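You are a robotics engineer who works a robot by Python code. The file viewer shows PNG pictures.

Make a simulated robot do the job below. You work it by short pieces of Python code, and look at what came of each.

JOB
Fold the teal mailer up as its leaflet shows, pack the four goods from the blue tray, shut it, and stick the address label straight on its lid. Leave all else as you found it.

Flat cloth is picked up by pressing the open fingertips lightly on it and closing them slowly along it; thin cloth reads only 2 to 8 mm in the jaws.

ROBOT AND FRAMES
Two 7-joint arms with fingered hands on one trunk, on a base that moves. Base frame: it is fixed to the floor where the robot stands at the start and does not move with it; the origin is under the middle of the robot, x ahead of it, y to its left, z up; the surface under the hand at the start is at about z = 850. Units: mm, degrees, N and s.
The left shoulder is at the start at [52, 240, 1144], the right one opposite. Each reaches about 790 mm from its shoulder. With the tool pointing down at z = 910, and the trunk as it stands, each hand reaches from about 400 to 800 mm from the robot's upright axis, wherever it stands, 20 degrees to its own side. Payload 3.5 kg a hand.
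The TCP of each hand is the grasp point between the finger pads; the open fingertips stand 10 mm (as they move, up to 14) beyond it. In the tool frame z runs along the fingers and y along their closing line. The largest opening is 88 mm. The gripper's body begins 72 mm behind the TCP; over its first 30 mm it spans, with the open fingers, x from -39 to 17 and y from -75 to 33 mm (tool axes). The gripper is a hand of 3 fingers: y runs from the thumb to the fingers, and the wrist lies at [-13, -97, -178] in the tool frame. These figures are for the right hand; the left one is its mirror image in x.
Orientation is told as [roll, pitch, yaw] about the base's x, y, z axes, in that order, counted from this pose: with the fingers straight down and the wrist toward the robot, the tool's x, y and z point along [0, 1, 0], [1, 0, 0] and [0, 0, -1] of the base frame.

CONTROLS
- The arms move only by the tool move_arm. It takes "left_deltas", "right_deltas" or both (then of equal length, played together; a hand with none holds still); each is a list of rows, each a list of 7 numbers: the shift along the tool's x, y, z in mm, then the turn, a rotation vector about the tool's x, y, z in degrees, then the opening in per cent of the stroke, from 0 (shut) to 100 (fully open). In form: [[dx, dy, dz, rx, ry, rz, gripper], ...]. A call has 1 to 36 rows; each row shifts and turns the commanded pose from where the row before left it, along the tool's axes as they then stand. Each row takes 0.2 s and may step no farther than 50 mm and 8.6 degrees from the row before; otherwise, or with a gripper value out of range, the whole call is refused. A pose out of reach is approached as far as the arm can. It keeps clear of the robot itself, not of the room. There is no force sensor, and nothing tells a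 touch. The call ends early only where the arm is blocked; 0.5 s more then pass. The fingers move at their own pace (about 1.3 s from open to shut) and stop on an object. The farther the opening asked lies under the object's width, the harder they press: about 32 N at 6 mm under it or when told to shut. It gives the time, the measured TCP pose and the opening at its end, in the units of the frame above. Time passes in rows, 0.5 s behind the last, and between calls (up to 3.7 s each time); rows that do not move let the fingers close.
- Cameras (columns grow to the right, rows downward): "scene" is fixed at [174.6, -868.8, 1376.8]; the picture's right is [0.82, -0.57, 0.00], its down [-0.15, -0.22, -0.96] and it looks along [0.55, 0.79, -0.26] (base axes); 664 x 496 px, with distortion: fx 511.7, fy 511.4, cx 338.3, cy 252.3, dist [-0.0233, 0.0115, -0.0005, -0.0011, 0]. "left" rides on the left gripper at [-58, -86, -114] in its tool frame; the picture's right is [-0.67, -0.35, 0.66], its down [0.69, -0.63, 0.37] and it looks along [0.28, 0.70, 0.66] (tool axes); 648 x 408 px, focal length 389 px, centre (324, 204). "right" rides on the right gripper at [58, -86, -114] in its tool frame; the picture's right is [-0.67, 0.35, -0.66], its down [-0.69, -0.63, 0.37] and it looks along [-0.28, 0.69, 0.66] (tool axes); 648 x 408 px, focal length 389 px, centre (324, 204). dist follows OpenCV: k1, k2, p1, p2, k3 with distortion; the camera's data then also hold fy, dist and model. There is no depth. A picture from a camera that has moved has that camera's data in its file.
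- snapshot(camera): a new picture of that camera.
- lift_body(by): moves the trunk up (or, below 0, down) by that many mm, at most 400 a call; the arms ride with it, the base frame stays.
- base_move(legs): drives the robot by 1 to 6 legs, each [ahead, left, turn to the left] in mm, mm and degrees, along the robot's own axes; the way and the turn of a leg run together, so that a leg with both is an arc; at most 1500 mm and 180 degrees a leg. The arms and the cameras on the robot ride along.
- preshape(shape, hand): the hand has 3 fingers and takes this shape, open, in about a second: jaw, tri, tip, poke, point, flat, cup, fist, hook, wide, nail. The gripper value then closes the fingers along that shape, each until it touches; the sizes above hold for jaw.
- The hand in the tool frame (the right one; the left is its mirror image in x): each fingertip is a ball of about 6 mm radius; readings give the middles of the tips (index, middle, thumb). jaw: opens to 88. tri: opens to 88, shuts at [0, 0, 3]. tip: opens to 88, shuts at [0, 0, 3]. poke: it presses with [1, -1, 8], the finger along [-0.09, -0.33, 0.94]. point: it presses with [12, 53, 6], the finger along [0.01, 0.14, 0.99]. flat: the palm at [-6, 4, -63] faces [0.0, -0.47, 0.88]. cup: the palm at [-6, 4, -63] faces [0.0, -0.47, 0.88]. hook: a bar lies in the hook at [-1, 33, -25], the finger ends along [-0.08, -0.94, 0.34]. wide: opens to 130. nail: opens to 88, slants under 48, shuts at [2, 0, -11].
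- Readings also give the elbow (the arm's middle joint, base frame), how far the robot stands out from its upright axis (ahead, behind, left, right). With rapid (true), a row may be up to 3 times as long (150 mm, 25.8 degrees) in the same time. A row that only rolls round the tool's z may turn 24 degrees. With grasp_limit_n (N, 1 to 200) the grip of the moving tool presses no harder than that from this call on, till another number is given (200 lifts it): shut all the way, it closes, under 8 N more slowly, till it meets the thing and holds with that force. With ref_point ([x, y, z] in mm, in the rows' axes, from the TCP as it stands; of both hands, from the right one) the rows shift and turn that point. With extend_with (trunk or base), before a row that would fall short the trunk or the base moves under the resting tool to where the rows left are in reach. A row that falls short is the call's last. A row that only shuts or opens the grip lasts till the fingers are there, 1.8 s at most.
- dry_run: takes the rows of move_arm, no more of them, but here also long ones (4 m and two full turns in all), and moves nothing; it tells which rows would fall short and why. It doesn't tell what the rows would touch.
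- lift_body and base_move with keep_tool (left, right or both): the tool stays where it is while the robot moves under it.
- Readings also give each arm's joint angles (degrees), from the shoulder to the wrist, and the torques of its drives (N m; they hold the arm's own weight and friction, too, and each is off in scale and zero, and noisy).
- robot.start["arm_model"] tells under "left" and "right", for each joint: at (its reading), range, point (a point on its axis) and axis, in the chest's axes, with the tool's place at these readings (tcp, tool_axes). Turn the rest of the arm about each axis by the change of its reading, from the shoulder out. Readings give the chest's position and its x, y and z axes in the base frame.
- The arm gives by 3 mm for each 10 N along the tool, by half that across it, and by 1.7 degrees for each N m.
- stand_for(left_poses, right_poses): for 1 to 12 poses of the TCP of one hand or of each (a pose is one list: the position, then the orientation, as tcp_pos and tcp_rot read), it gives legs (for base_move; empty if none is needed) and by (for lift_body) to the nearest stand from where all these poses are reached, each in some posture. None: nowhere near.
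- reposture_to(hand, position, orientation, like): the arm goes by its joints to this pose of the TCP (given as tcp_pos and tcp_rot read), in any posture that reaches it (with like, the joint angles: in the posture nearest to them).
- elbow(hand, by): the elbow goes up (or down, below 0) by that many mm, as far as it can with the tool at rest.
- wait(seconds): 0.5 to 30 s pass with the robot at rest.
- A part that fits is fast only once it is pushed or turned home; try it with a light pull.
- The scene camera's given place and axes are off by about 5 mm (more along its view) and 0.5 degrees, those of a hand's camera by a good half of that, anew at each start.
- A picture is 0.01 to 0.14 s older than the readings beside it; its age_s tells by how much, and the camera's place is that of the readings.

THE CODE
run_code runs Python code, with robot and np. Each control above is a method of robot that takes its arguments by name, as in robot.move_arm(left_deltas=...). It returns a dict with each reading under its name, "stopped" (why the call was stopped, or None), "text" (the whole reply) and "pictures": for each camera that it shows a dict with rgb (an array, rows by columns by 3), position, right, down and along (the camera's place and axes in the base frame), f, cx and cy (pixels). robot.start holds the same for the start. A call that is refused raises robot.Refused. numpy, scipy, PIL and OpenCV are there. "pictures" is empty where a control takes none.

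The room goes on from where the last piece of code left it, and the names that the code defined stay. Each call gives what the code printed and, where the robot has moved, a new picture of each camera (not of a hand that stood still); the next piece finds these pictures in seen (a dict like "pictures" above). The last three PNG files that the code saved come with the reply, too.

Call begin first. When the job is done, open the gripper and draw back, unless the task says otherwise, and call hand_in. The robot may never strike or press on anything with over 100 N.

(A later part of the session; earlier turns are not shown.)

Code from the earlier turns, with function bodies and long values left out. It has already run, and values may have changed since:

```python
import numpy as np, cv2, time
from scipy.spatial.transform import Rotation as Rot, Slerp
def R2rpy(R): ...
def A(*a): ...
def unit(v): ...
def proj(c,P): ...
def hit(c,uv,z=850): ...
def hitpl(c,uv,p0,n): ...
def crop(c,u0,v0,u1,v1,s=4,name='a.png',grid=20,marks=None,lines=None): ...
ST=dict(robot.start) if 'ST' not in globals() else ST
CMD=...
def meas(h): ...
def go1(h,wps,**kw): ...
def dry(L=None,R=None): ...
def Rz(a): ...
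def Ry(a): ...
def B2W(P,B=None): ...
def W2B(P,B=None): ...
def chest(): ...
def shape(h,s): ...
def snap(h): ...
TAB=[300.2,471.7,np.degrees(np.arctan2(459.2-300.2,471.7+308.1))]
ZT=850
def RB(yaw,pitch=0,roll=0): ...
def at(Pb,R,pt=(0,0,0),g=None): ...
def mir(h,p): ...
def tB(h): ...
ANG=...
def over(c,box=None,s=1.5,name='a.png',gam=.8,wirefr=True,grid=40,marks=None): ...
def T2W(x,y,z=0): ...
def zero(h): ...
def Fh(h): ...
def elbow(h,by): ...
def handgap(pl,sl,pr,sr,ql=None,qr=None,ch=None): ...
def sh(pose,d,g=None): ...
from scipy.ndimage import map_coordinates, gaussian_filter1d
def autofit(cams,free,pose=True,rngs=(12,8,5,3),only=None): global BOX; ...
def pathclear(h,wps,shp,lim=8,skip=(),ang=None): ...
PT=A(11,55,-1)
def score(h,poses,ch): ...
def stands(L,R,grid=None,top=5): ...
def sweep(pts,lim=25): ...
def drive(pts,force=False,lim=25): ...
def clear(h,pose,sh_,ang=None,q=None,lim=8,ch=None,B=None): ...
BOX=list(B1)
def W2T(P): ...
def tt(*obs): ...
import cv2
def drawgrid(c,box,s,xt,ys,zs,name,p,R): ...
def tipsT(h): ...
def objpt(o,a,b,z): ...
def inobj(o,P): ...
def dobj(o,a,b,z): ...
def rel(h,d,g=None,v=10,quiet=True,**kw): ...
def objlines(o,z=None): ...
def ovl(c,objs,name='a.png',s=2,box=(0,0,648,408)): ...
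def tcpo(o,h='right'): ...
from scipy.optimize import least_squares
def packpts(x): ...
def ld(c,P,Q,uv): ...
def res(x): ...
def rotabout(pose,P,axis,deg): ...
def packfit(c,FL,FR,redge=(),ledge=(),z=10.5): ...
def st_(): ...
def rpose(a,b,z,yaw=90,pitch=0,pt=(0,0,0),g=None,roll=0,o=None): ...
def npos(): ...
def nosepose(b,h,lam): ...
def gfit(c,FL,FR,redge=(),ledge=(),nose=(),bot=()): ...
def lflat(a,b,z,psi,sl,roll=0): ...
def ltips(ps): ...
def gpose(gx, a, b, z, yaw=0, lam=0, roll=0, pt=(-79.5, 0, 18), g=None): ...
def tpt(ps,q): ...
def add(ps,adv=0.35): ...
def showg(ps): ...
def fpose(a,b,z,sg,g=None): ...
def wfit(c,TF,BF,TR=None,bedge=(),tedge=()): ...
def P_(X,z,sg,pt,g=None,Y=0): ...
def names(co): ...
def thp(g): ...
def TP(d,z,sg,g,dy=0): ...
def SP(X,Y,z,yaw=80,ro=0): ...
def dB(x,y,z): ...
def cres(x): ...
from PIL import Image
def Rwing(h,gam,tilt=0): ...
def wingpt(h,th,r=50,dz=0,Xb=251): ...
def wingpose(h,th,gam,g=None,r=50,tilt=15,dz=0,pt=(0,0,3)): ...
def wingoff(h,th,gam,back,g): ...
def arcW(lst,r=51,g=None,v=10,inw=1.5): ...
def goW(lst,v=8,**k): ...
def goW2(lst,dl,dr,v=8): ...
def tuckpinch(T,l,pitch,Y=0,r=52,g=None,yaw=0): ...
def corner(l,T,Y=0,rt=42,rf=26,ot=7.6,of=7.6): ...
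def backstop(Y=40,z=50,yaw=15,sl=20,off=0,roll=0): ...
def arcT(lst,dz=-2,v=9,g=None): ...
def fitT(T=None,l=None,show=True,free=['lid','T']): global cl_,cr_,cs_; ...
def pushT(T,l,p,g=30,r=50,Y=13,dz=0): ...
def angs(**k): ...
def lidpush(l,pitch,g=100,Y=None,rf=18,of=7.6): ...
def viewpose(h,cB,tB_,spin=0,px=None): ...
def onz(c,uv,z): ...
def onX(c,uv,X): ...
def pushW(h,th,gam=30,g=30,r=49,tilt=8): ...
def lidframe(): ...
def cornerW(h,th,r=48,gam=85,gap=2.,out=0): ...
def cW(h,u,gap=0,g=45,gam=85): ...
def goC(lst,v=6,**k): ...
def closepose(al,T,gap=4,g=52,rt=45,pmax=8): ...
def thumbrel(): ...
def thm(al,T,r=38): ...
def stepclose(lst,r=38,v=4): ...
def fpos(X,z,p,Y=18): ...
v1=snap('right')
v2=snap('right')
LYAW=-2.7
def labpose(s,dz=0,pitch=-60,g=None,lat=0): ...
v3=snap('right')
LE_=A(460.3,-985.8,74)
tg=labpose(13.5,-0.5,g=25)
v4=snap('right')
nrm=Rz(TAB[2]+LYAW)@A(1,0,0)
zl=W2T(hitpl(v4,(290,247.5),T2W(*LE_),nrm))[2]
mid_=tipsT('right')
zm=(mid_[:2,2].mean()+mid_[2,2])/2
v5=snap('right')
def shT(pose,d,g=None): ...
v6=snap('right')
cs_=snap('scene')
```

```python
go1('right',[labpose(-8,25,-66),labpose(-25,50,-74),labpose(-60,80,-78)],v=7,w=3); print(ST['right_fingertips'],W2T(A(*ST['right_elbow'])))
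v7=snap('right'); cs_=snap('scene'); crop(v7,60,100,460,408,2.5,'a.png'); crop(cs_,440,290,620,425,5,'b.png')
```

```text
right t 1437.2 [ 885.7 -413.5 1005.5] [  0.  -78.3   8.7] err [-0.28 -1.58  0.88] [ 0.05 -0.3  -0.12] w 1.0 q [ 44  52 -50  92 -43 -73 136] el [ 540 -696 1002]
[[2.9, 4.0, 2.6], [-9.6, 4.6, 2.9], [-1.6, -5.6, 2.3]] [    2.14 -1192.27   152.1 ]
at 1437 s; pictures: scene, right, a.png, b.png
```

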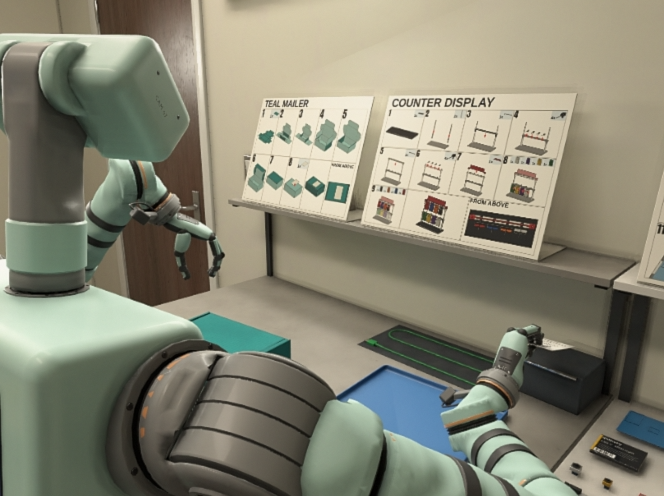

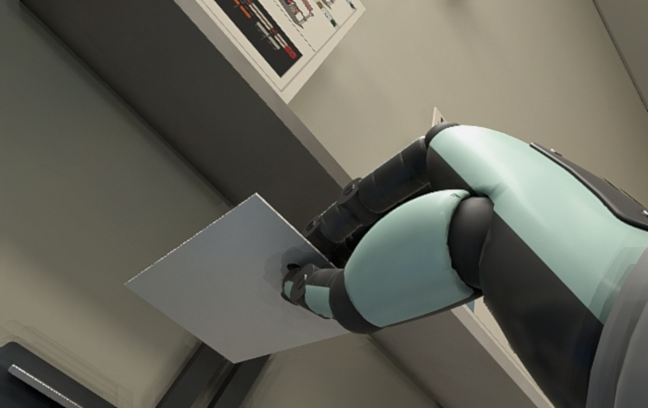

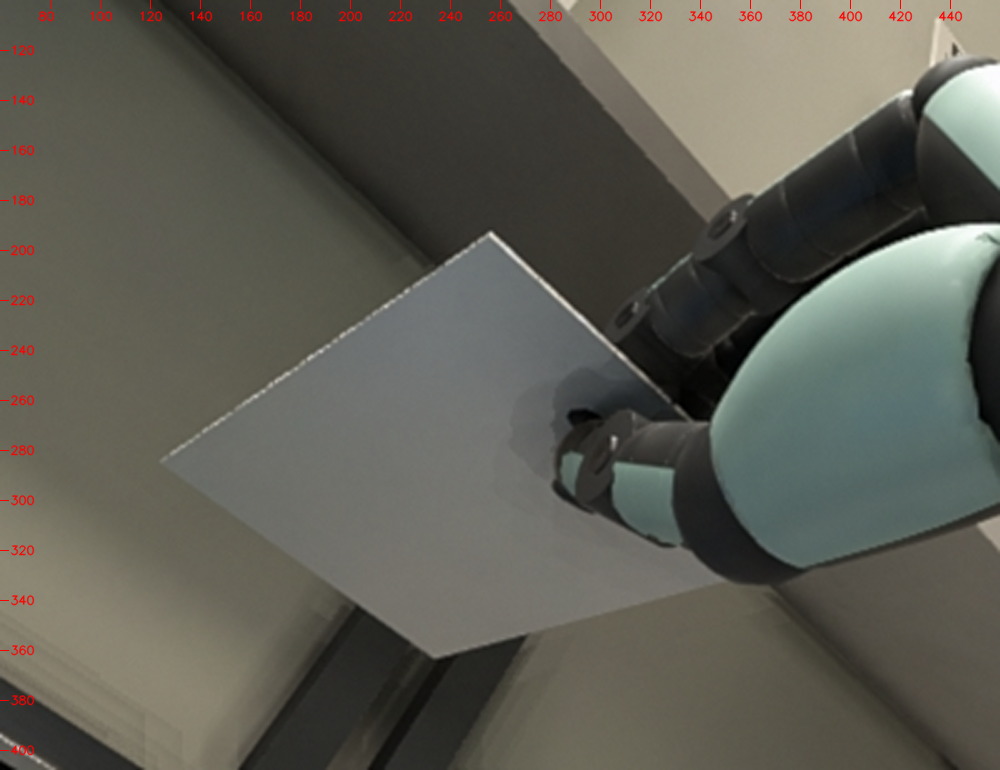

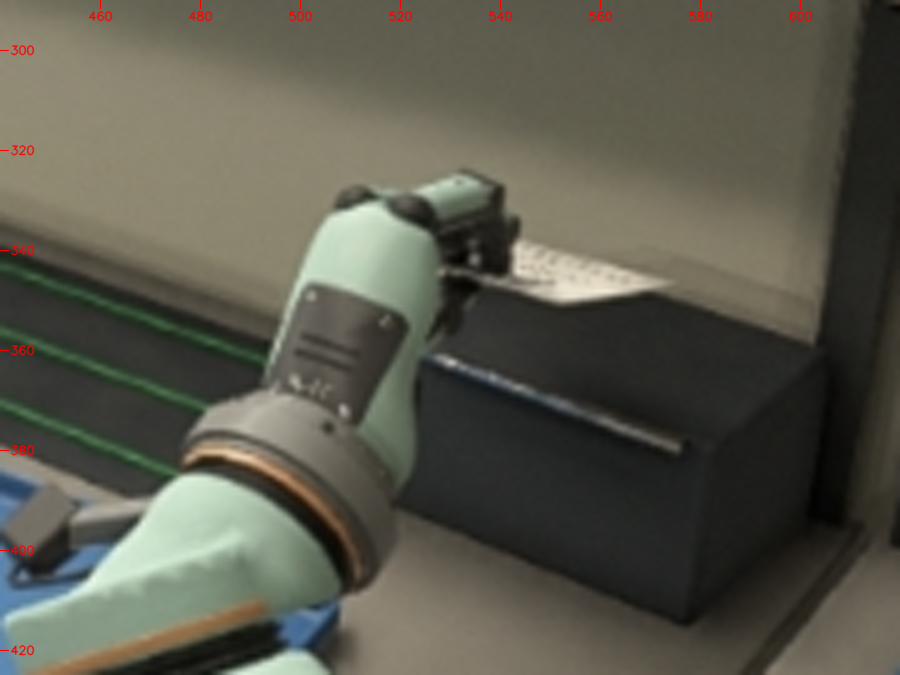

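```python
LW,LL=77.0,115.5
LCOR=np.array([[-LL/2,LW/2,0],[-LL/2,-LW/2,0],[LL/2,-LW/2,0],[LL/2,LW/2,0]])  # FL FR BR BL in label frame (x far, y left, z up)
def labworld(x): return x[:3],Rot.from_rotvec(x[3:],degrees=True).as_matrix()
def labedges(c,x,rng=6,n=24,mask=None):
    P,R=labworld(x); C=P+LCOR@R.T; G=cv2.GaussianBlur(c['rgb'].astype(np.float32),(0,0),0.8); out=[]
    for i in range(4):
        a,b=C[i],C[(i+1)%4]; ua,ub=np.ravel(proj(c,a)),np.ravel(proj(c,b)); t=unit(ub-ua); nn=A(-t[1],t[0])
        for s in np.linspace(0.06,0.94,n):
            u=np.ravel(proj(c,a+(b-a)*s))
            if not(8<u[0]<c['rgb'].shape[1]-8 and 8<u[1]<c['rgb'].shape[0]-8): continue
            if mask is not None and mask(u): continue
            k=np.arange(-rng,rng+.01,0.25); pts_=u+k[:,None]*nn
            v=np.stack([map_coordinates(G[...,ch_],[pts_[:,1],pts_[:,0]],order=1) for ch_ in range(3)],1); g_=np.linalg.norm(np.gradient(v,axis=0),axis=1)
            j=g_.argmax()
            if g_[j]>1.0 and 0<j<len(k)-1: out.append((i,s,pts_[j],nn))
    return out
def labfit(cms,x0,masks,rngs=(6,4,2.5),free=range(6),prior=None):
    x=np.array(x0,float); free=list(free)
    for rg in rngs:
        ob=[labedges(c,x,rg,mask=m) for c,m in zip(cms,masks)]
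        def res_(y):
            z=x.copy(); z[free]=y; P,R=labworld(z); C=P+LCOR@R.T; r=[]
            for c,o in zip(cms,ob):
                r+= [ (np.ravel(proj(c,C[i]+(C[(i+1)%4]-C[i])*s))-u)@nn for i,s,u,nn in o]
            return np.array(r+([] if prior is None else list(prior(z))))
        so=least_squares(res_,x[free],loss='soft_l1',f_scale=0.5); x[free]=so.x
    print('labfit n',[len(o) for o in ob],'med %.2f'%np.median(np.abs(so.fun))); return x
mR_=lambda u:(u[0]>276 and u[1]>228 and u[1]<338) 
def res3(x):
    P,R=labworld(x); C=P+LCOR@R.T
    return np.concatenate([np.ravel(proj(v7,C[0]))-A(256,193),np.ravel(proj(v7,C[3]))-A(124,284.5),np.ravel(proj(v7,C[2]))-A(234,363.5)])
pm,Rm=meas('right'); Rl0=Rm@np.array([[0,1,0],[0,0,1],[1,0,0]]).T.T
Rl0=np.array([Rm[:,2],Rm[:,0],Rm[:,1]]).T
x0=np.r_[pm+Rm@A(0,0,47),Rot.from_matrix(Rl0).as_rotvec(degrees=True)]
x1=least_squares(res3,x0).x; XL_=labfit([v7],x1,[mR_])
def intool(x):
    pm,Rm=meas('right'); P,R=labworld(x); return Rm.T@(P-pm),Rm.T@R
def descr(x):
    p,R=intool(x); print('label centre in tool',p.round(1),'far dir',R[:,0].round(3),'normal',R[:,2].round(3),'pinch in label',(R.T@(A(-1,0,2.6)-p)).round(1))
descr(x1); descr(XL_)
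def labdraw(c,x,box,s,name):
    P,R=labworld(x); C=P+LCOR@R.T; im=c['rgb'][box[1]:box[3],box[0]:box[2]]; im=cv2.resize(im,None,fx=s,fy=s,interpolation=cv2.INTER_CUBIC)
    U=np.array([(np.ravel(proj(c,p))+0.5-A(box[0],box[1]))*s-0.5 for p in C]); cv2.polylines(im,[np.round(U).astype(np.int32)],True,(255,0,255),1,cv2.LINE_AA); Image.fromarray(im).save(name)
labdraw(v7,XL_,(90,160,420,400),3,'a.png')
```

```text
labfit n [69] med 0.05
label centre in tool [ 1.8 -2.5 45.5] far dir [ 0.03 -0.08  1.  ] normal [0.04 1.   0.08] pinch in label [-43.   -1.3  -0.9]
label centre in tool [ 2.4 -2.6 45.1] far dir [ 0.04 -0.08  1.  ] normal [0.04 1.   0.08] pinch in label [-42.6  -1.8  -0.9]
at 1437 s; pictures: a.png
```

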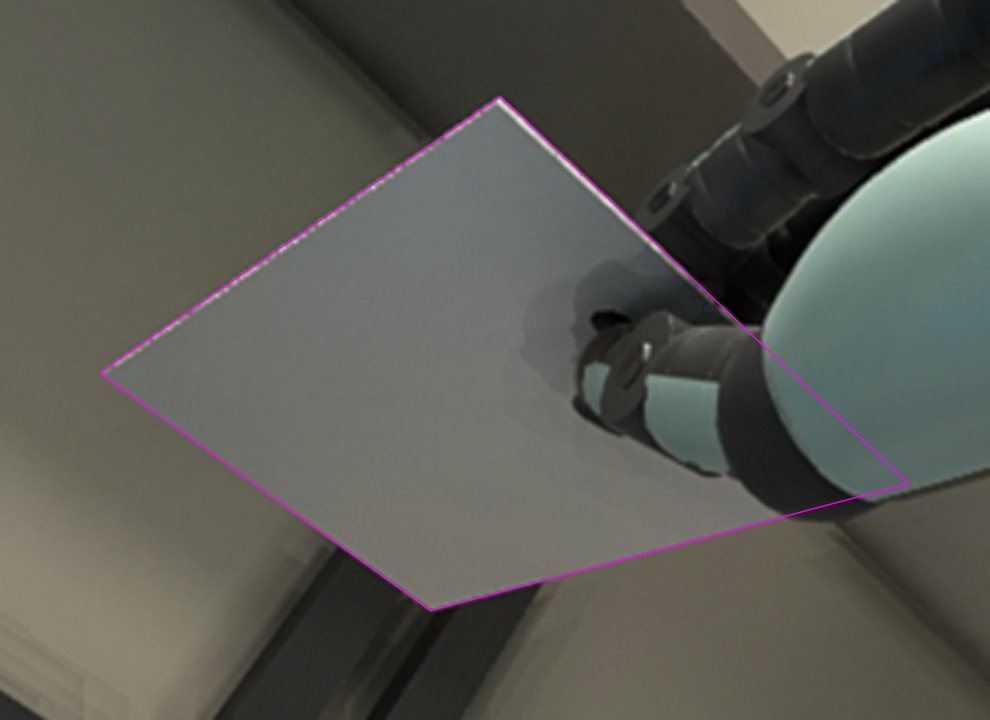

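```python
LT_p,LT_R=intool(XL_)
ZLID=lambda X: 80.3-(78.7-X)*0.017
def laypose(beta,up=0,X=57.75,Y=-20,yaw=0,mis=0):
    # label with far edge at X on the lid, inclined by beta (near end up); mis: hand pitched down by mis about the pinch
    Rl=Rz(BOX[2]+yaw)@Ry(beta); far=B2W(A(X,Y,ZLID(X)+0.6+up)); cen=far-Rl@A(LL/2,0,0)
    R=Rl@LT_R.T; p=cen-R@LT_p
    if mis: return rotabout([p,R],p+R@A(-1,0,2.6),Rz(BOX[2])@A(0,1,0),mis)
    return [p,R,None]
for beta,mis in [(20,0),(16,0),(14,0),(12,0),(12,10),(10,15),(9,20),(8,25)]:
    p=laypose(beta,mis=mis); print(beta,mis,W2B(p[0],BOX).round(),R2rpy(p[1]).round(),clear('right',p,0,lim=15))
def pin(X,Y,z,yaw=-60,pitch=-15): return at((X,Y,z),RB(yaw,pitch),mir('left',PT))
for yaw in (-40,-60,-80):
    lp=pin(46,-20,90,yaw); print(yaw,clear('left',lp,'point',lim=12),handgap(lp,'point',laypose(12,mis=10),10))
RS=[laypose(16,60)[:2],laypose(12,mis=10)[:2],sh(laypose(12,mis=10),(-60,0,10))[:2]]; LS=[pin(46,-20,150)[:2],pin(46,-20,88)[:2]]
o=stands(LS,RS,[(x,y,hd) for x in (-620,-560,-500,-440) for y in (-560,-480,-400,-320) for hd in (-20,-5,10)],top=8)
```

```text
20 0 [-39. -21. 115.] [  6. -74.  11.] []
16 0 [-42. -21. 108.] [  9. -78.   8.] ['thumb-F 7', 'thumb-lid 11', 'thumb-T 11']
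14 0 [-42. -21. 104.] [ 12. -80.   5.] ['thumb-F 2', 'thumb-lid 7', 'thumb-T 7']
12 0 [-43. -21. 101.] [ 16. -82.   2.] ['thumb-F -2', 'thumb-lid 3', 'thumb-T 3']
12 10 [-43. -21. 101.] [  5. -73.  12.] ['thumb-F 6', 'thumb-lid 10', 'thumb-T 10']
10 15 [-44. -21.  98.] [  4. -70.  13.] ['thumb-F 5', 'thumb-lid 7', 'thumb-T 9']
9 20 [-44. -21.  96.] [  3. -66.  14.] ['thumb-F 6', 'thumb-lid 5', 'thumb-T 9', 'middle-lid 15']
8 25 [-44. -21.  95.] [  2. -62.  15.] ['thumb-F 7', 'thumb-lid 4', 'thumb-T 10', 'index-lid 13', 'middle-lid 13']
-40 ['thumb-lid 11', 'index-lid 4'] (38, 'cam', 'palm')
-60 ['thumb-lid 11', 'index-lid 4'] (55, 'thumb', 'index')
-80 ['thumb-lid 10', 'index-lid 4'] (66, 'thumb', 'index')
[(40, 47, 40, -500, -480, -5), (35, 47, 35, -440, -480, -5), (33, 47, 33, -440, -560, 10), (28, 47, 28, -440, -560, -5), (27, 33, 27, -440, -480, -20), (26, 47, 26, -500, -560, -5), (26, 26, 33, -560, -480, -5), (25, 51, 25, -440, -400, -5)]
at 1437 s; pictures: none, as the robot has not moved
```

```python
go1('right',[labpose(-130,130,-76),labpose(-230,150,-74,lat=10)],v=20,grasp_limit_n=4)
print(W2T(meas('right')[0]),W2T(A(*ST['right_elbow'])),ST['right_fingertips'])
print(sweep([(-500,-800,0),(-500,-470,0)],25))
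drive([(-500,-800,0),(-500,-470,0)])
v8=snap('right')
def toolx(p,R):
    pm,Rm=meas('right'); return np.r_[pm+Rm@p,Rot.from_matrix(Rm@R).as_rotvec(degrees=True)]
XL_=labfit([v8],toolx(LT_p,LT_R),[mR_]); descr(XL_); print(W2B(meas('right')[0],BOX),W2B(meas('left')[0],BOX),ST['right_fingertips'])
```

```text
right t 1439.9 [ 714.2 -429.7 1074.3] [ -1.3 -74.3  10.2] err [-2.31 -1.59 -0.53] [-0.3  -0.35  0.12] w 0.9 q [ 30  61 -42 138 -23 -95 114] el [ 495 -757 1011]
[ 225.56 -965.94  224.3 ] [  -54.27 -1242.71   161.  ] [[2.9, 4.0, 2.6], [-9.6, 4.6, 2.9], [-1.6, -5.6, 2.3]]
{}
robot (table) [-498.   -465.29    0.08] [509.0, 265.0, 542.0, 550.0]
labfit n [71] med 0.14
label centre in tool [ 1.8 -2.8 47.6] far dir [ 0.04 -0.07  1.  ] normal [0.01 1.   0.07] pinch in label [-45.1  -0.8  -0.2]
[-169.64 -246.34  225.7 ] [-174.8   254.74  240.9 ] [[5.9, 3.9, 2.1], [-9.8, 4.7, 3.3], [0.0, -6.3, 1.9]]
at 1445 s; pictures: scene, right, left
```

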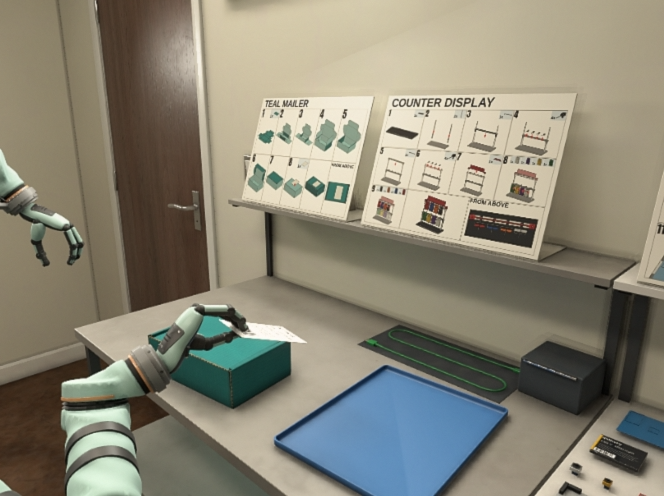

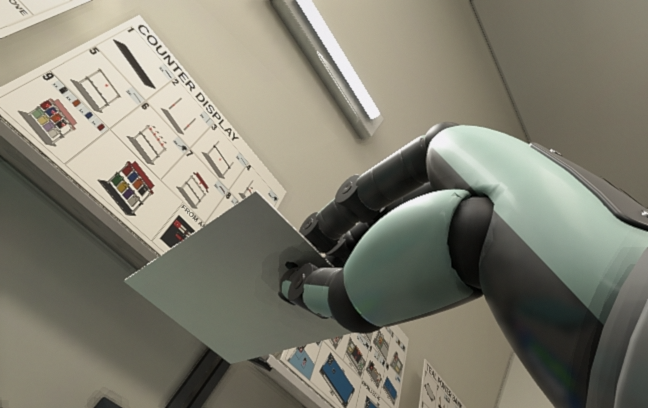

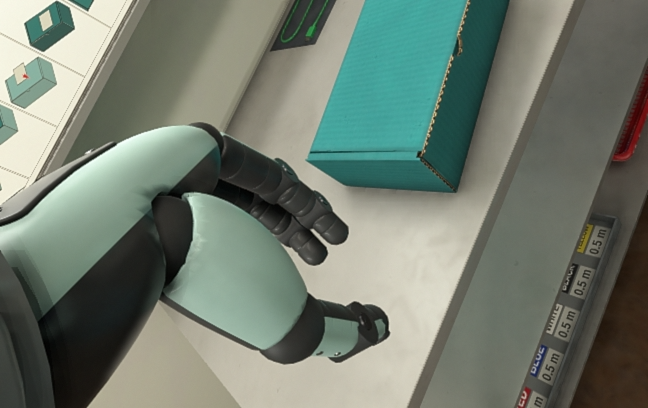

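```python
shape('left','point')
best=None
for spin in (-30,-15,0,15,30):
    v=viewpose('left',(-10,70,345),(0,-15,80),spin,(470,190)); s=score('left',[v[:2]],chest())
    print(spin,W2B(v[0],BOX).round(),R2rpy(v[1]).round(),round(s),clear('left',v,'point',lim=20),handgap(v,'point',laypose(16,30),5))
```

```text
-30 [ 47.  52. 203.] [-10.  17. -39.] -52 [] (102, 'index', 'index')
-15 [ 52.  38. 208.] [ -5.  16. -52.] -53 [] (96, 'index', 'index')
0 [ 53.  24. 212.] [ -0.  15. -65.] -53 [] (89, 'index', 'middle')
15 [ 50.   9. 217.] [  4.  16. -78.] -53 [] (79, 'index', 'middle')
30 [ 44.  -4. 221.] [  9.  18. -91.] -53 [] (67, 'index', 'middle')
at 1446 s; pictures: scene, left
```

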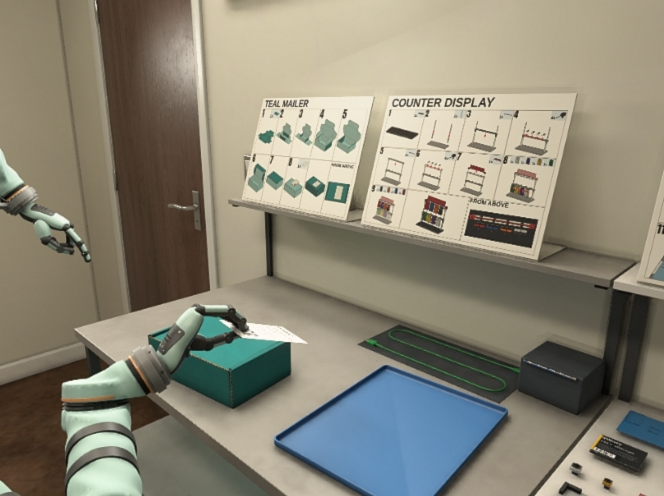

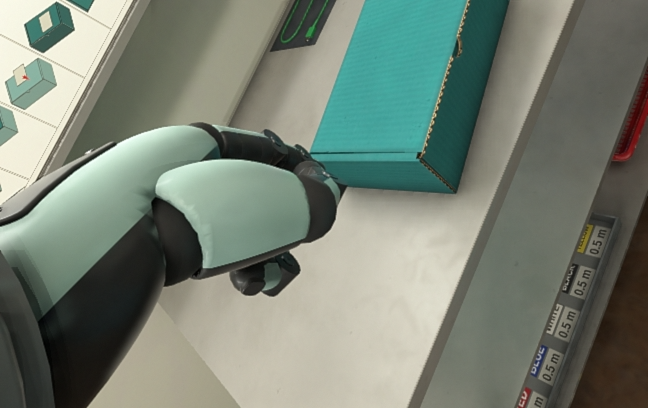

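```python
shape('left','jaw')
GP=45; FPL=A(2,6.5+0.435*GP,2.5)
def pin(X,Y,z,yaw=-65,pitch=6): return at((X,Y,z),RB(yaw,pitch),FPL,GP)
for yaw in (-50,-65,-80):
    print(yaw,round(score('left',[pin(46,-20,190,yaw)[:2],pin(46,-20,88,yaw)[:2]],chest())),handgap(pin(46,-20,90,yaw),GP,laypose(15),10))
```

```text
-50 24 (47, 'thumb', 'index')
-65 14 (59, 'thumb', 'index')
-80 -51 (61, 'index', 'index')
at 1447 s; pictures: scene, left
```

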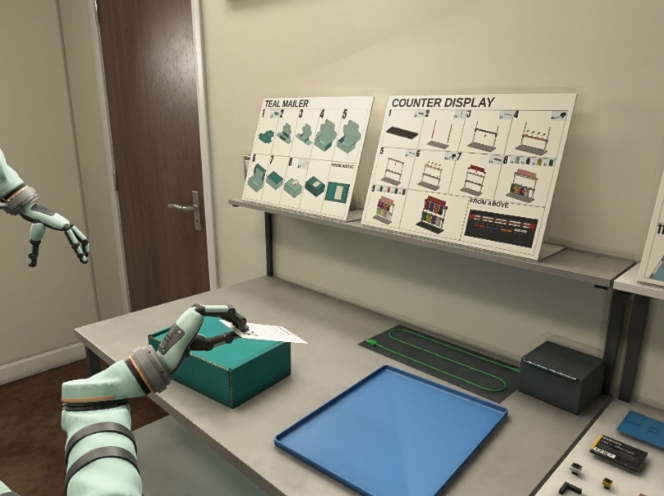

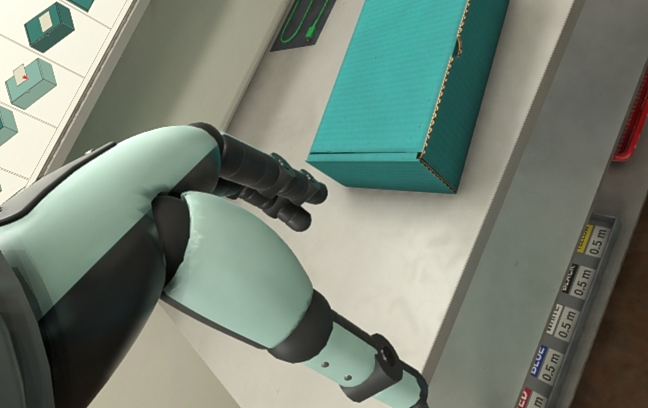

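```python
drive([(-455,-470,-3)])
lv_=pin(45,10,200,-60,0)
print(pathclear('left',[lv_],GP),dry([lv_],None))
go1('left',[lv_],v=30)
cl_,cs_=snap('left'),snap('scene')
autofit([cl_,cs_],['B','F'],rngs=(5,4,3)); over(cl_,None,2,'a.png')
```

```text
robot (table) [-451.86 -473.26   -2.72] [510.0, 251.0, 540.0, 551.0]
({}, 'margin 16') every row is in reach
left fingertips at the last pose, as now bent (base frame): [[571.0, 66.0, 1049.0], [581.0, 76.0, 1048.0], [499.0, 134.0, 1051.0]]
left t 1451.7 [ 536.7  100.5 1049.9] [  0.    0.3 -40.3] err [-0.23  0.02 -2.6 ] [0.19 0.23 0.09] w 37.2 q [  69   18   -5   80   88 -125   29] el [ 259  229 1042]
fit [522.   68.6  19.9] {'B': (89.9, 0), 'F': (83.5, 12)} n [4, 23] med 0.25
at 1452 s; pictures: scene, right, left, a.png
```

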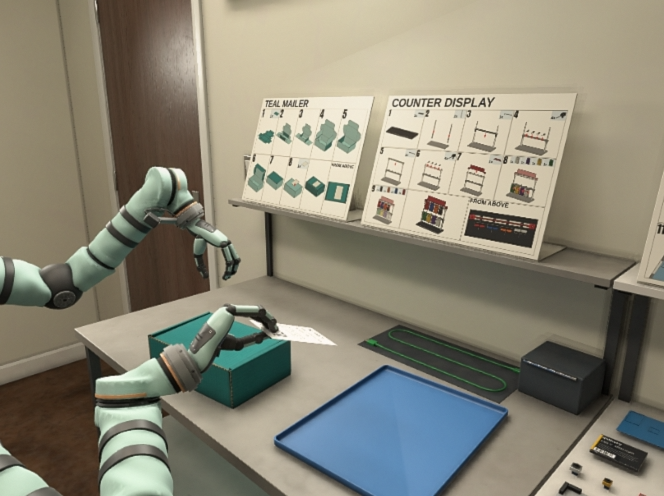

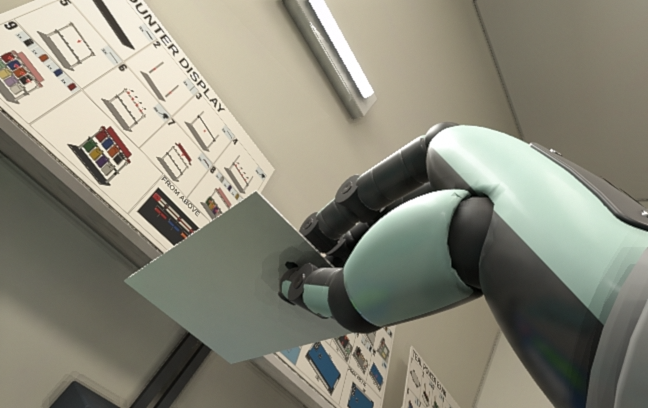

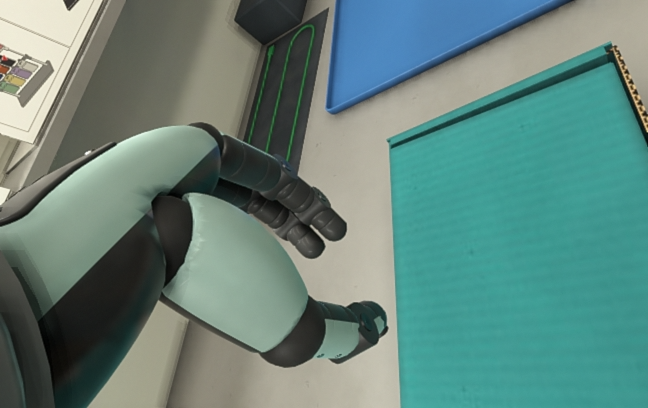

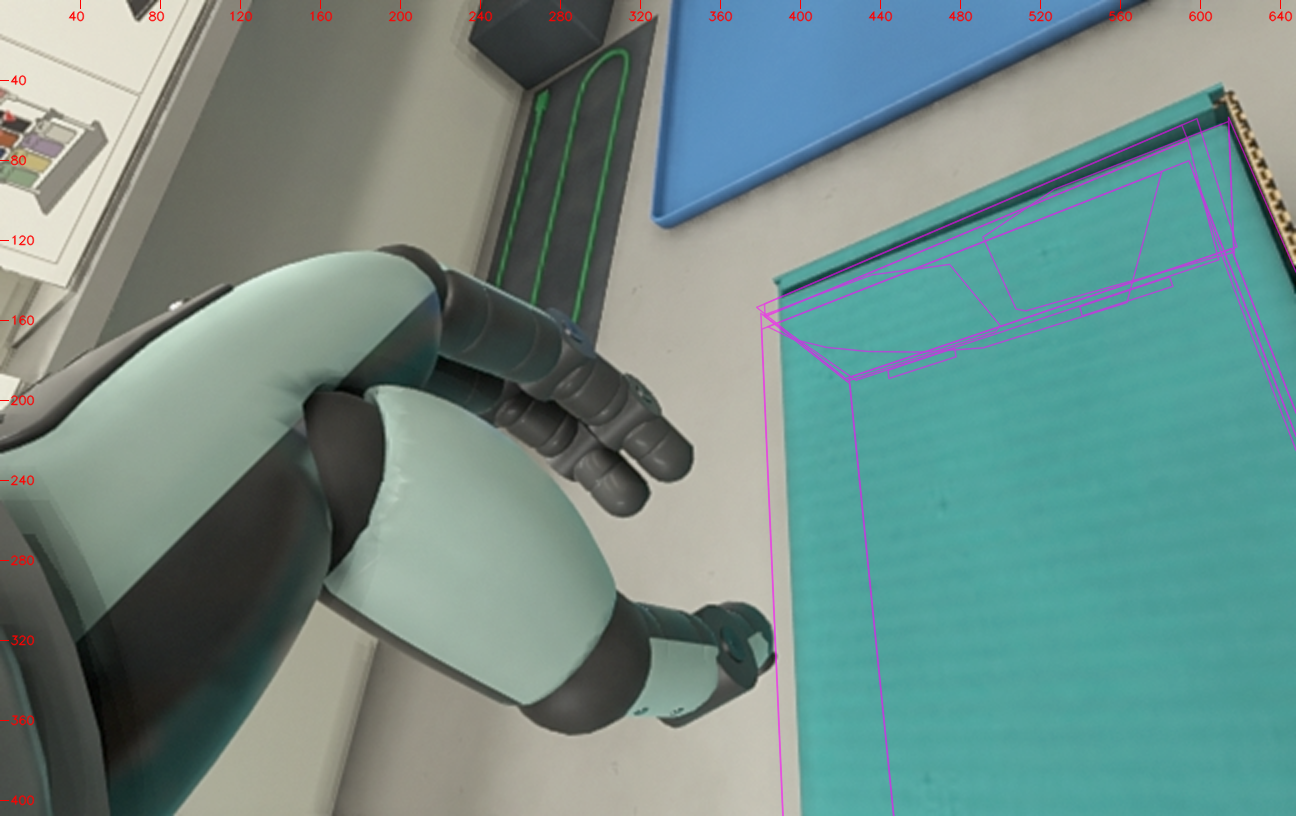

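```python
def edgeline(c,a,b,rng=5,n=30):
    G=cv2.GaussianBlur(c['rgb'].astype(np.float32),(0,0),0.8); a=A(*a); b=A(*b); t=unit(b-a); nn=A(-t[1],t[0]); U=[]
    for s in np.linspace(0,1,n):
        u=a+(b-a)*s; k=np.arange(-rng,rng+.01,0.2); p_=u+k[:,None]*nn
        v=np.stack([map_coordinates(G[...,i],[p_[:,1],p_[:,0]],order=1,mode='nearest') for i in range(3)],1); g_=np.linalg.norm(np.gradient(v,axis=0),axis=1); U.append(p_[g_.argmax()])
    return np.array(U)
def wline(c,a,b,z,rng=5):
    P=np.array([hit(c,u,ZT+z)[:2] for u in edgeline(c,a,b,rng)]); m=P.mean(0); d=np.linalg.svd(P-m)[2][0]; r=(P-m)@A(-d[1],d[0])
    keep=np.abs(r)<max(0.3,2.5*np.median(np.abs(r))); P=P[keep]; m=P.mean(0); d=np.linalg.svd(P-m)[2][0]
    return m,np.degrees(np.arctan2(d[1],d[0]))%180,np.std((P-m)@A(-d[1],d[0]))
bk=wline(cl_,(390,170),(399.5,400),79.8); rg=wline(cl_,(400,134),(595,49),80.2)
print(bk,rg)
yaw=((bk[1]-90)+(rg[1]))/2; ex=Rz(yaw)[:2,0]; ey=Rz(yaw)[:2,1]
cx_=bk[0]@ex-80.1; cy_=rg[0]@ey+124.2; print(ex*cx_+ey*cy_,yaw)
BOX[:]=[*(ex*cx_+ey*cy_),yaw]; ANG.update(F=88,B=90,lid=91)
go1('left',[pin(20,60,270,-60,0)],v=30); cl2=snap('left'); over(cl2,None,2,'a.png'); over(cs_,(130,290,310,420),5,'b.png')
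```

```text
(array([590.2 ,  89.44]), np.float64(109.29014873717325), np.float64(0.12470081875312408)) (array([550.45, -62.29]), np.float64(19.212887178655848), np.float64(0.1268802641495522))
[516.54  57.43] 19.25151795791455
left t 1452.8 [ 494.1  137.8 1120.6] [  0.2   0.  -40.4] err [-0.48  1.63 -1.9 ] [ 0.15 -0.13  0.35] w 39.1 q [  73   29   -5   88  110 -138   45] el [ 256  279 1082]
at 1453 s; pictures: scene, left, a.png, b.png
```

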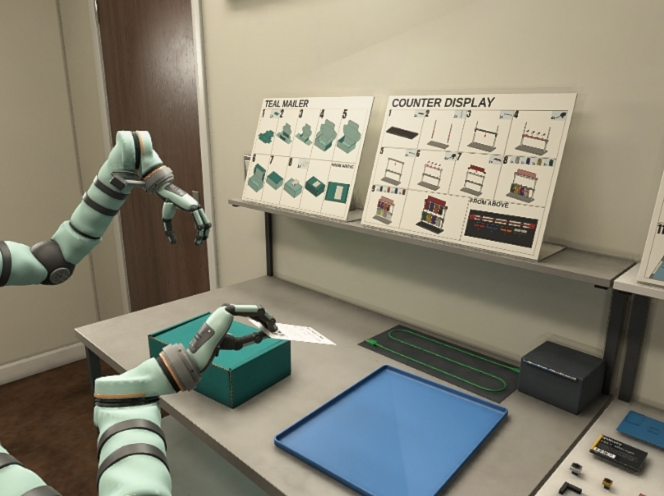

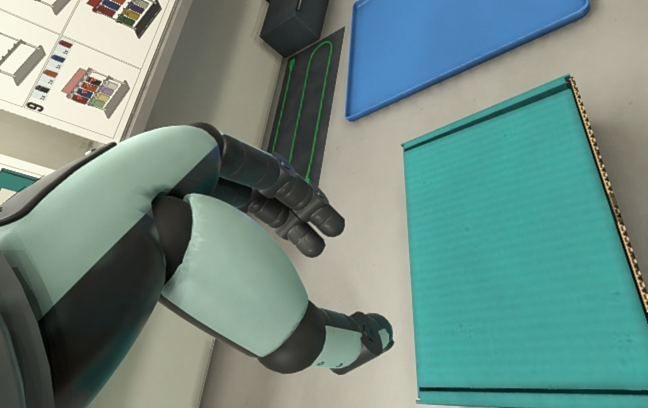

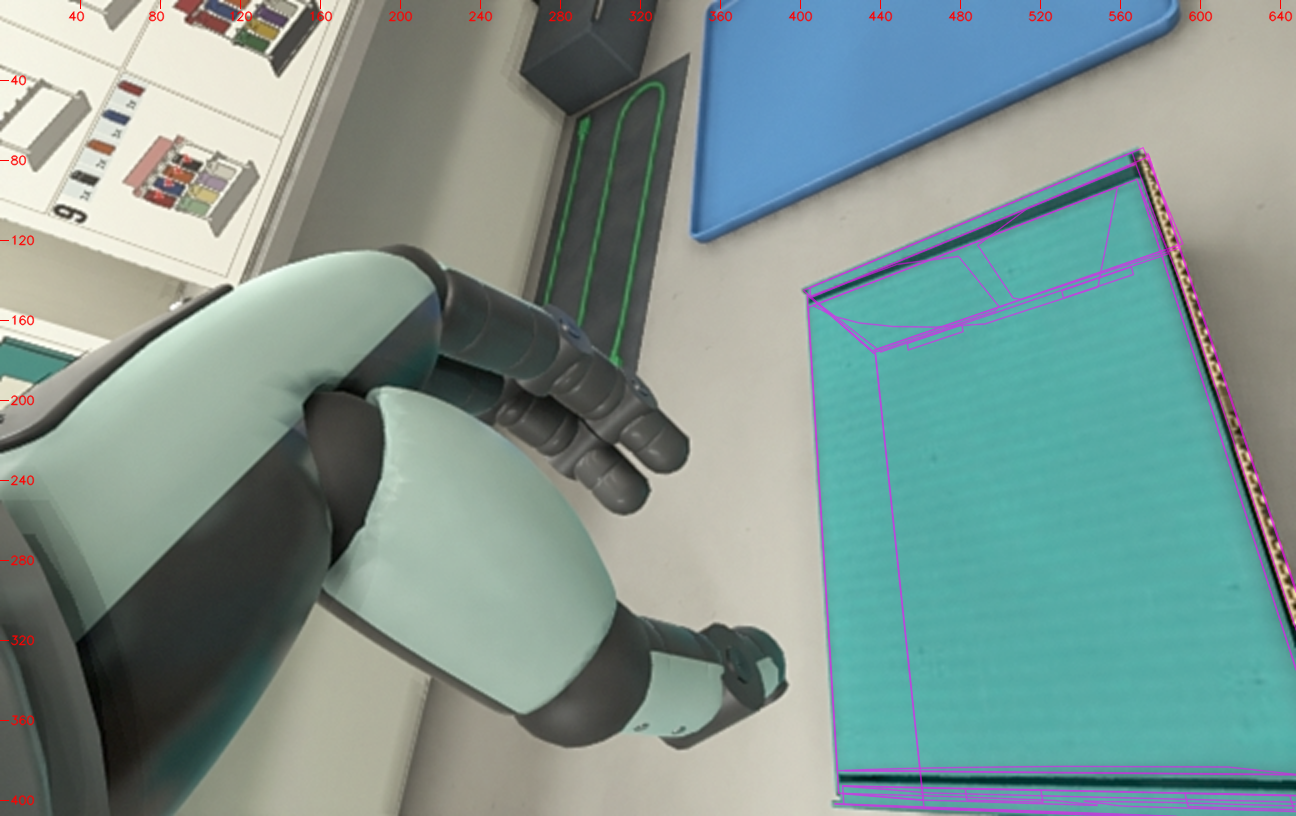

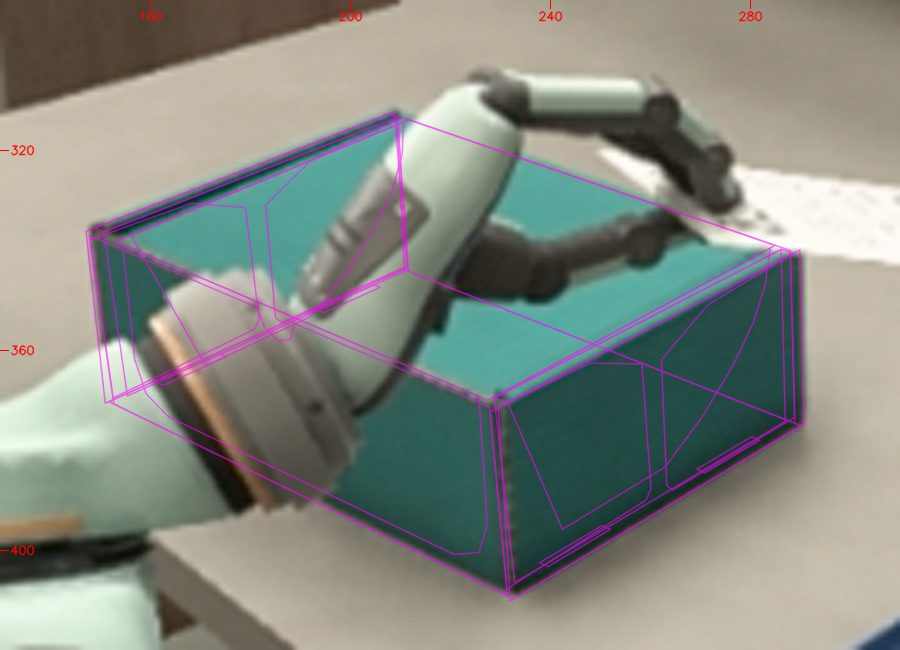

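```python
ANG['F']=89.5
v8=snap('right'); XL_=labfit([v8],toolx(LT_p,LT_R),[mR_]); descr(XL_)
p_,R_=intool(XL_); LT_p=(LT_p+p_)/2; LT_R=Rot.from_matrix([LT_R,R_]).mean().as_matrix()
w=[sh(laypose(16,70),(-20,-60,0)),laypose(16,25)]
print(pathclear('right',w,0,lim=15),handgap(CMD['left'],GP,w[0],0))
go1('right',w,v=18,w=4)
cl_,cr_,cs_=snap('left'),snap('right'),snap('scene')
XL_=labfit([cr_],toolx(LT_p,LT_R),[mR_]); descr(XL_)
def labB(x):
    P,R=labworld(x); C=W2B(P+LCOR@R.T,BOX); d=(C[2]+C[3]-C[0]-C[1]); e=C[3]+C[0]-C[1]-C[2]
    print('corners FL FR BR BL',C.round(1).tolist(),'yaw long %.2f short %.2f'%(np.degrees(np.arctan2(d[1],d[0])),np.degrees(np.arctan2(-e[0],e[1]))),'incl %.1f'%np.degrees(np.arctan2(-d[2],d[0]))); return C
labB(XL_); labdraw(cl_,XL_,(380,100,648,408),3,'a.png'); labdraw(cs_,XL_,(140,280,310,420),5,'b.png')
```

```text
labfit n [69] med 0.24
label centre in tool [ 0.1 -3.1 45.7] far dir [ 0.05 -0.07  1.  ] normal [0.02 1.   0.07] pinch in label [-43.2   0.8  -0. ]
({}, 'margin 7') (161, 'index', 'index')
right t 1456.8 [483.9  25.6 982.4] [  3.  -78.2  13.3] err [ 0.31  0.18 -1.  ] [-0.41  0.   -0.25] w 1.3 q [ 49  21 -67  99 -46 -86 122] el [ 264 -327  938]
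labfit n [72] med 0.17
label centre in tool [ 0.3 -2.1 46.9] far dir [ 0.04 -0.07  1.  ] normal [0.01 1.   0.07] pinch in label [-44.4   0.3  -1. ]
corners FL FR BR BL [[-50.8, 17.9, 136.9], [-52.0, -59.1, 136.0], [59.2, -60.3, 104.7], [60.3, 16.7, 105.6]] yaw long -0.63 short -0.83 incl 15.7
at 1457 s; pictures: scene, right, a.png, b.png
```

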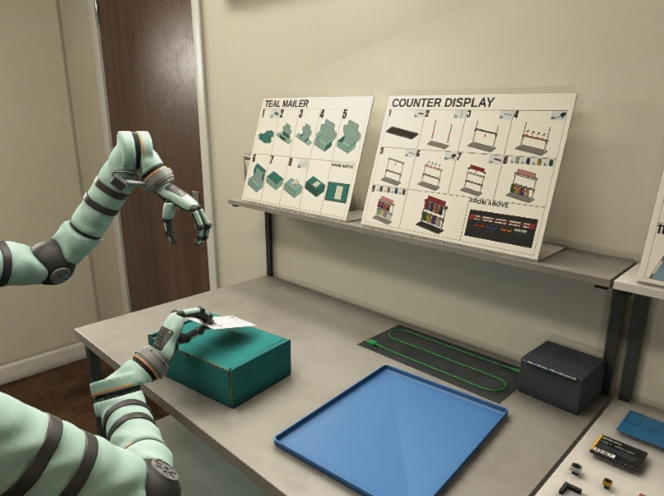

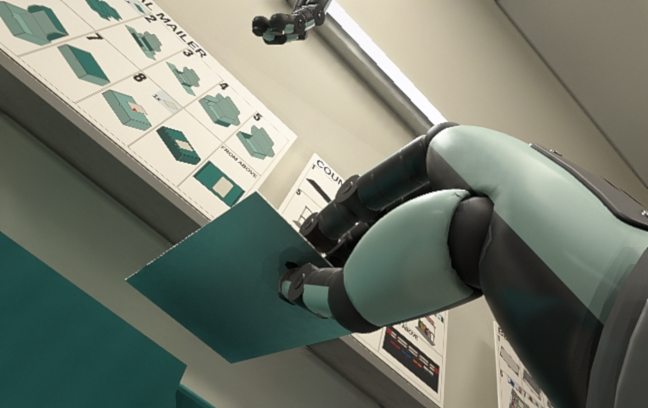

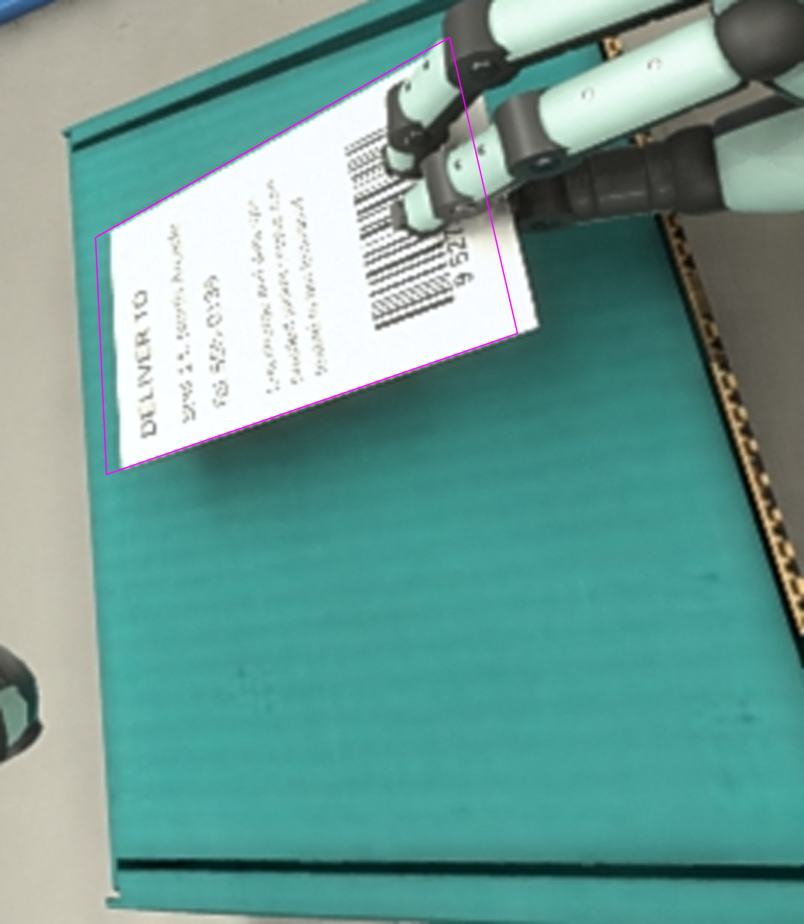

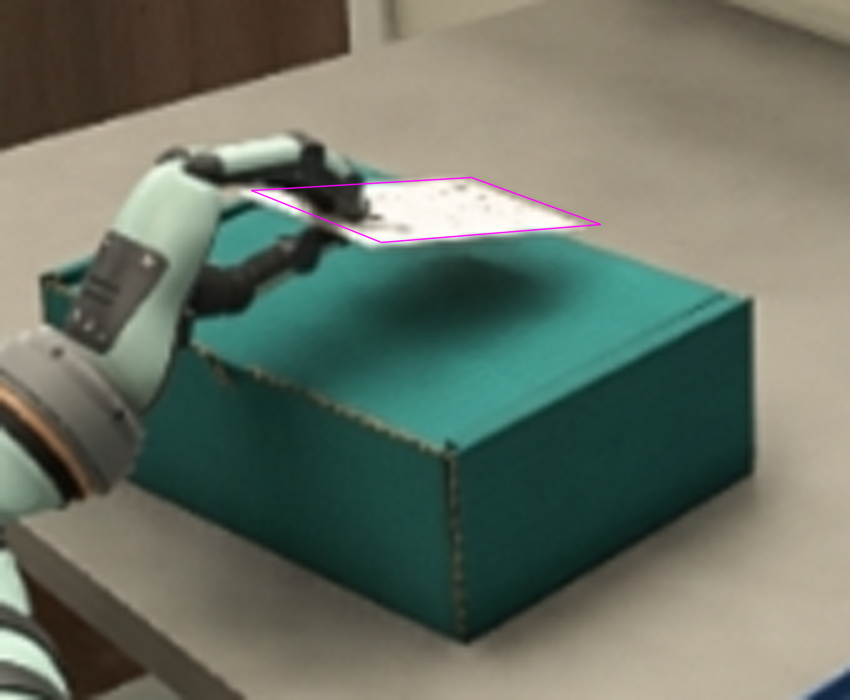

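```python
def mLeft(u):
    c=cl_['rgb']; return False
def fitLS(x0,maskL,maskS):
    return labfit([cl_,cs_],x0,[maskL,maskS],rngs=(4,3,2),prior=lambda z:(z[3:]-x0[3:])*np.array([2,2,0.1]))
x0=XL_.copy(); x0[:3]+=dB(-5,0,0)
pf=np.ravel(proj(cl_,meas('right')[0])); print(pf)
xa=fitLS(x0,lambda u:(u[0]>522 and u[1]<180),lambda u:(u[0]<216 and u[1]<330))
Ca=labB(xa); labdraw(cl_,xa,(380,100,648,300),3,'a.png'); labdraw(cs_,xa,(170,300,280,350),8,'b.png')
bk=wline(cl_,(405,165),(418,380),79.8); rg=wline(cl_,(412,141),(520,96),80.2); print(bk,rg, W2B(A(*bk[0],ZT),BOX), W2B(A(*rg[0],ZT),BOX))
```

```text
[525.9  167.49]
labfit n [77, 53] med 0.22
corners FL FR BR BL [[-54.9, 18.2, 138.2], [-56.7, -58.7, 136.6], [54.2, -60.6, 104.4], [56.0, 16.3, 106.1]] yaw long -0.98 short -1.35 incl 16.2
(array([588.14,  97.84]), np.float64(109.27991843955881), np.float64(0.17037809105064616)) (array([564.79, -50.14]), np.float64(19.09180186843011), np.float64(0.14051181666065593)) [80.92 14.54  0.  ] [  10.09 -117.47    0.  ]
at 1457 s; pictures: a.png, b.png
```

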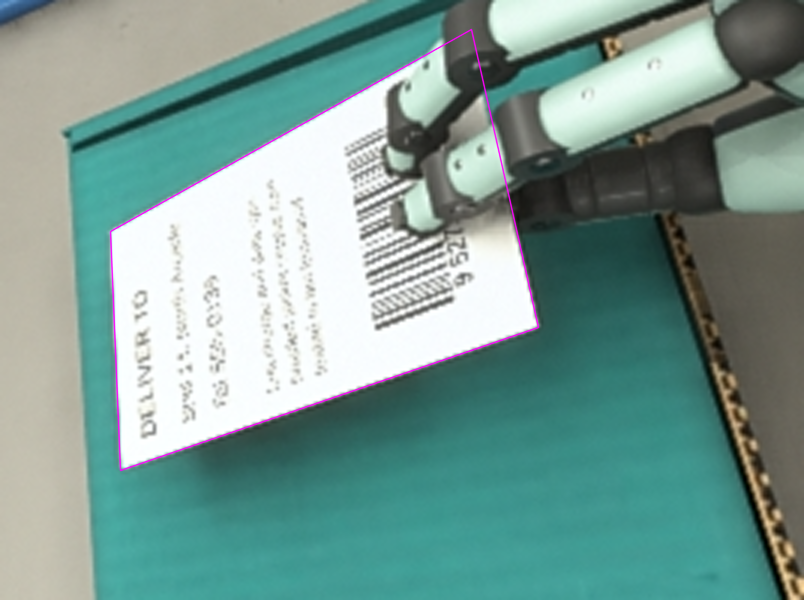

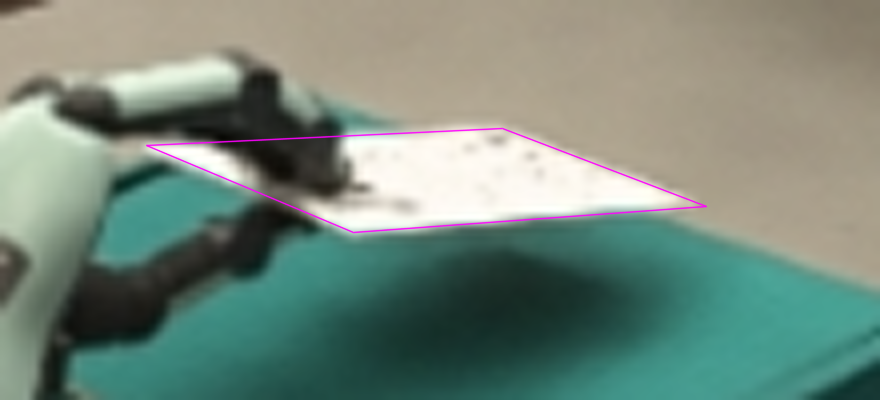

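```python
def cmdtool(x):
    pc,Rc=CMD['right'][:2]; P,R=labworld(x); return Rc.T@(P-pc),Rc.T@R
LT_p0,LT_R0=LT_p.copy(),LT_R.copy()
LT_p,LT_R=cmdtool(xa)
go1('right',[laypose(16,7,X=58.3)],v=6,w=2)
cl_,cr_,cs_=snap('left'),snap('right'),snap('scene')
def cmdx(): return np.r_[CMD['right'][0]+CMD['right'][1]@LT_p,Rot.from_matrix(CMD['right'][1]@LT_R).as_rotvec(degrees=True)]
pf=np.ravel(proj(cl_,meas('right')[0])); ps_=np.ravel(proj(cs_,meas('right')[0])); print(pf,ps_)
mL_=lambda u:(u[0]>pf[0]-4 and u[1]<pf[1]+13); mS_=lambda u:(u[0]<ps_[0]+7 and u[1]<ps_[1]+5)
xa=fitLS(cmdx(),mL_,mS_); Ca=labB(xa); labdraw(cl_,xa,(380,100,648,300),3,'a.png'); labdraw(cs_,xa,(160,300,280,360),7,'b.png'); print(tB('right'))
```

```text
right t 1457.8 [487.1  26.5 964.6] [ -2.6 -78.3  20.3] err [ 0.77 -0.39 -0.81] [-0.33  0.12 -0.08] w 1.3 q [ 49  22 -70  96 -48 -86 126] el [ 269 -330  940]
[528.76 179.87] [208.42 330.81]
labfit n [77, 56] med 0.23
corners FL FR BR BL [[-53.3, 19.0, 120.6], [-53.5, -58.0, 119.9], [57.4, -58.1, 87.6], [57.6, 18.9, 88.3]] yaw long -0.02 short -0.17 incl 16.3
[[-34.99 -13.64 117.94]
 [-34.06 -29.36 118.62]
 [-37.41 -19.57 108.05]]
at 1458 s; pictures: scene, right, a.png, b.png
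```

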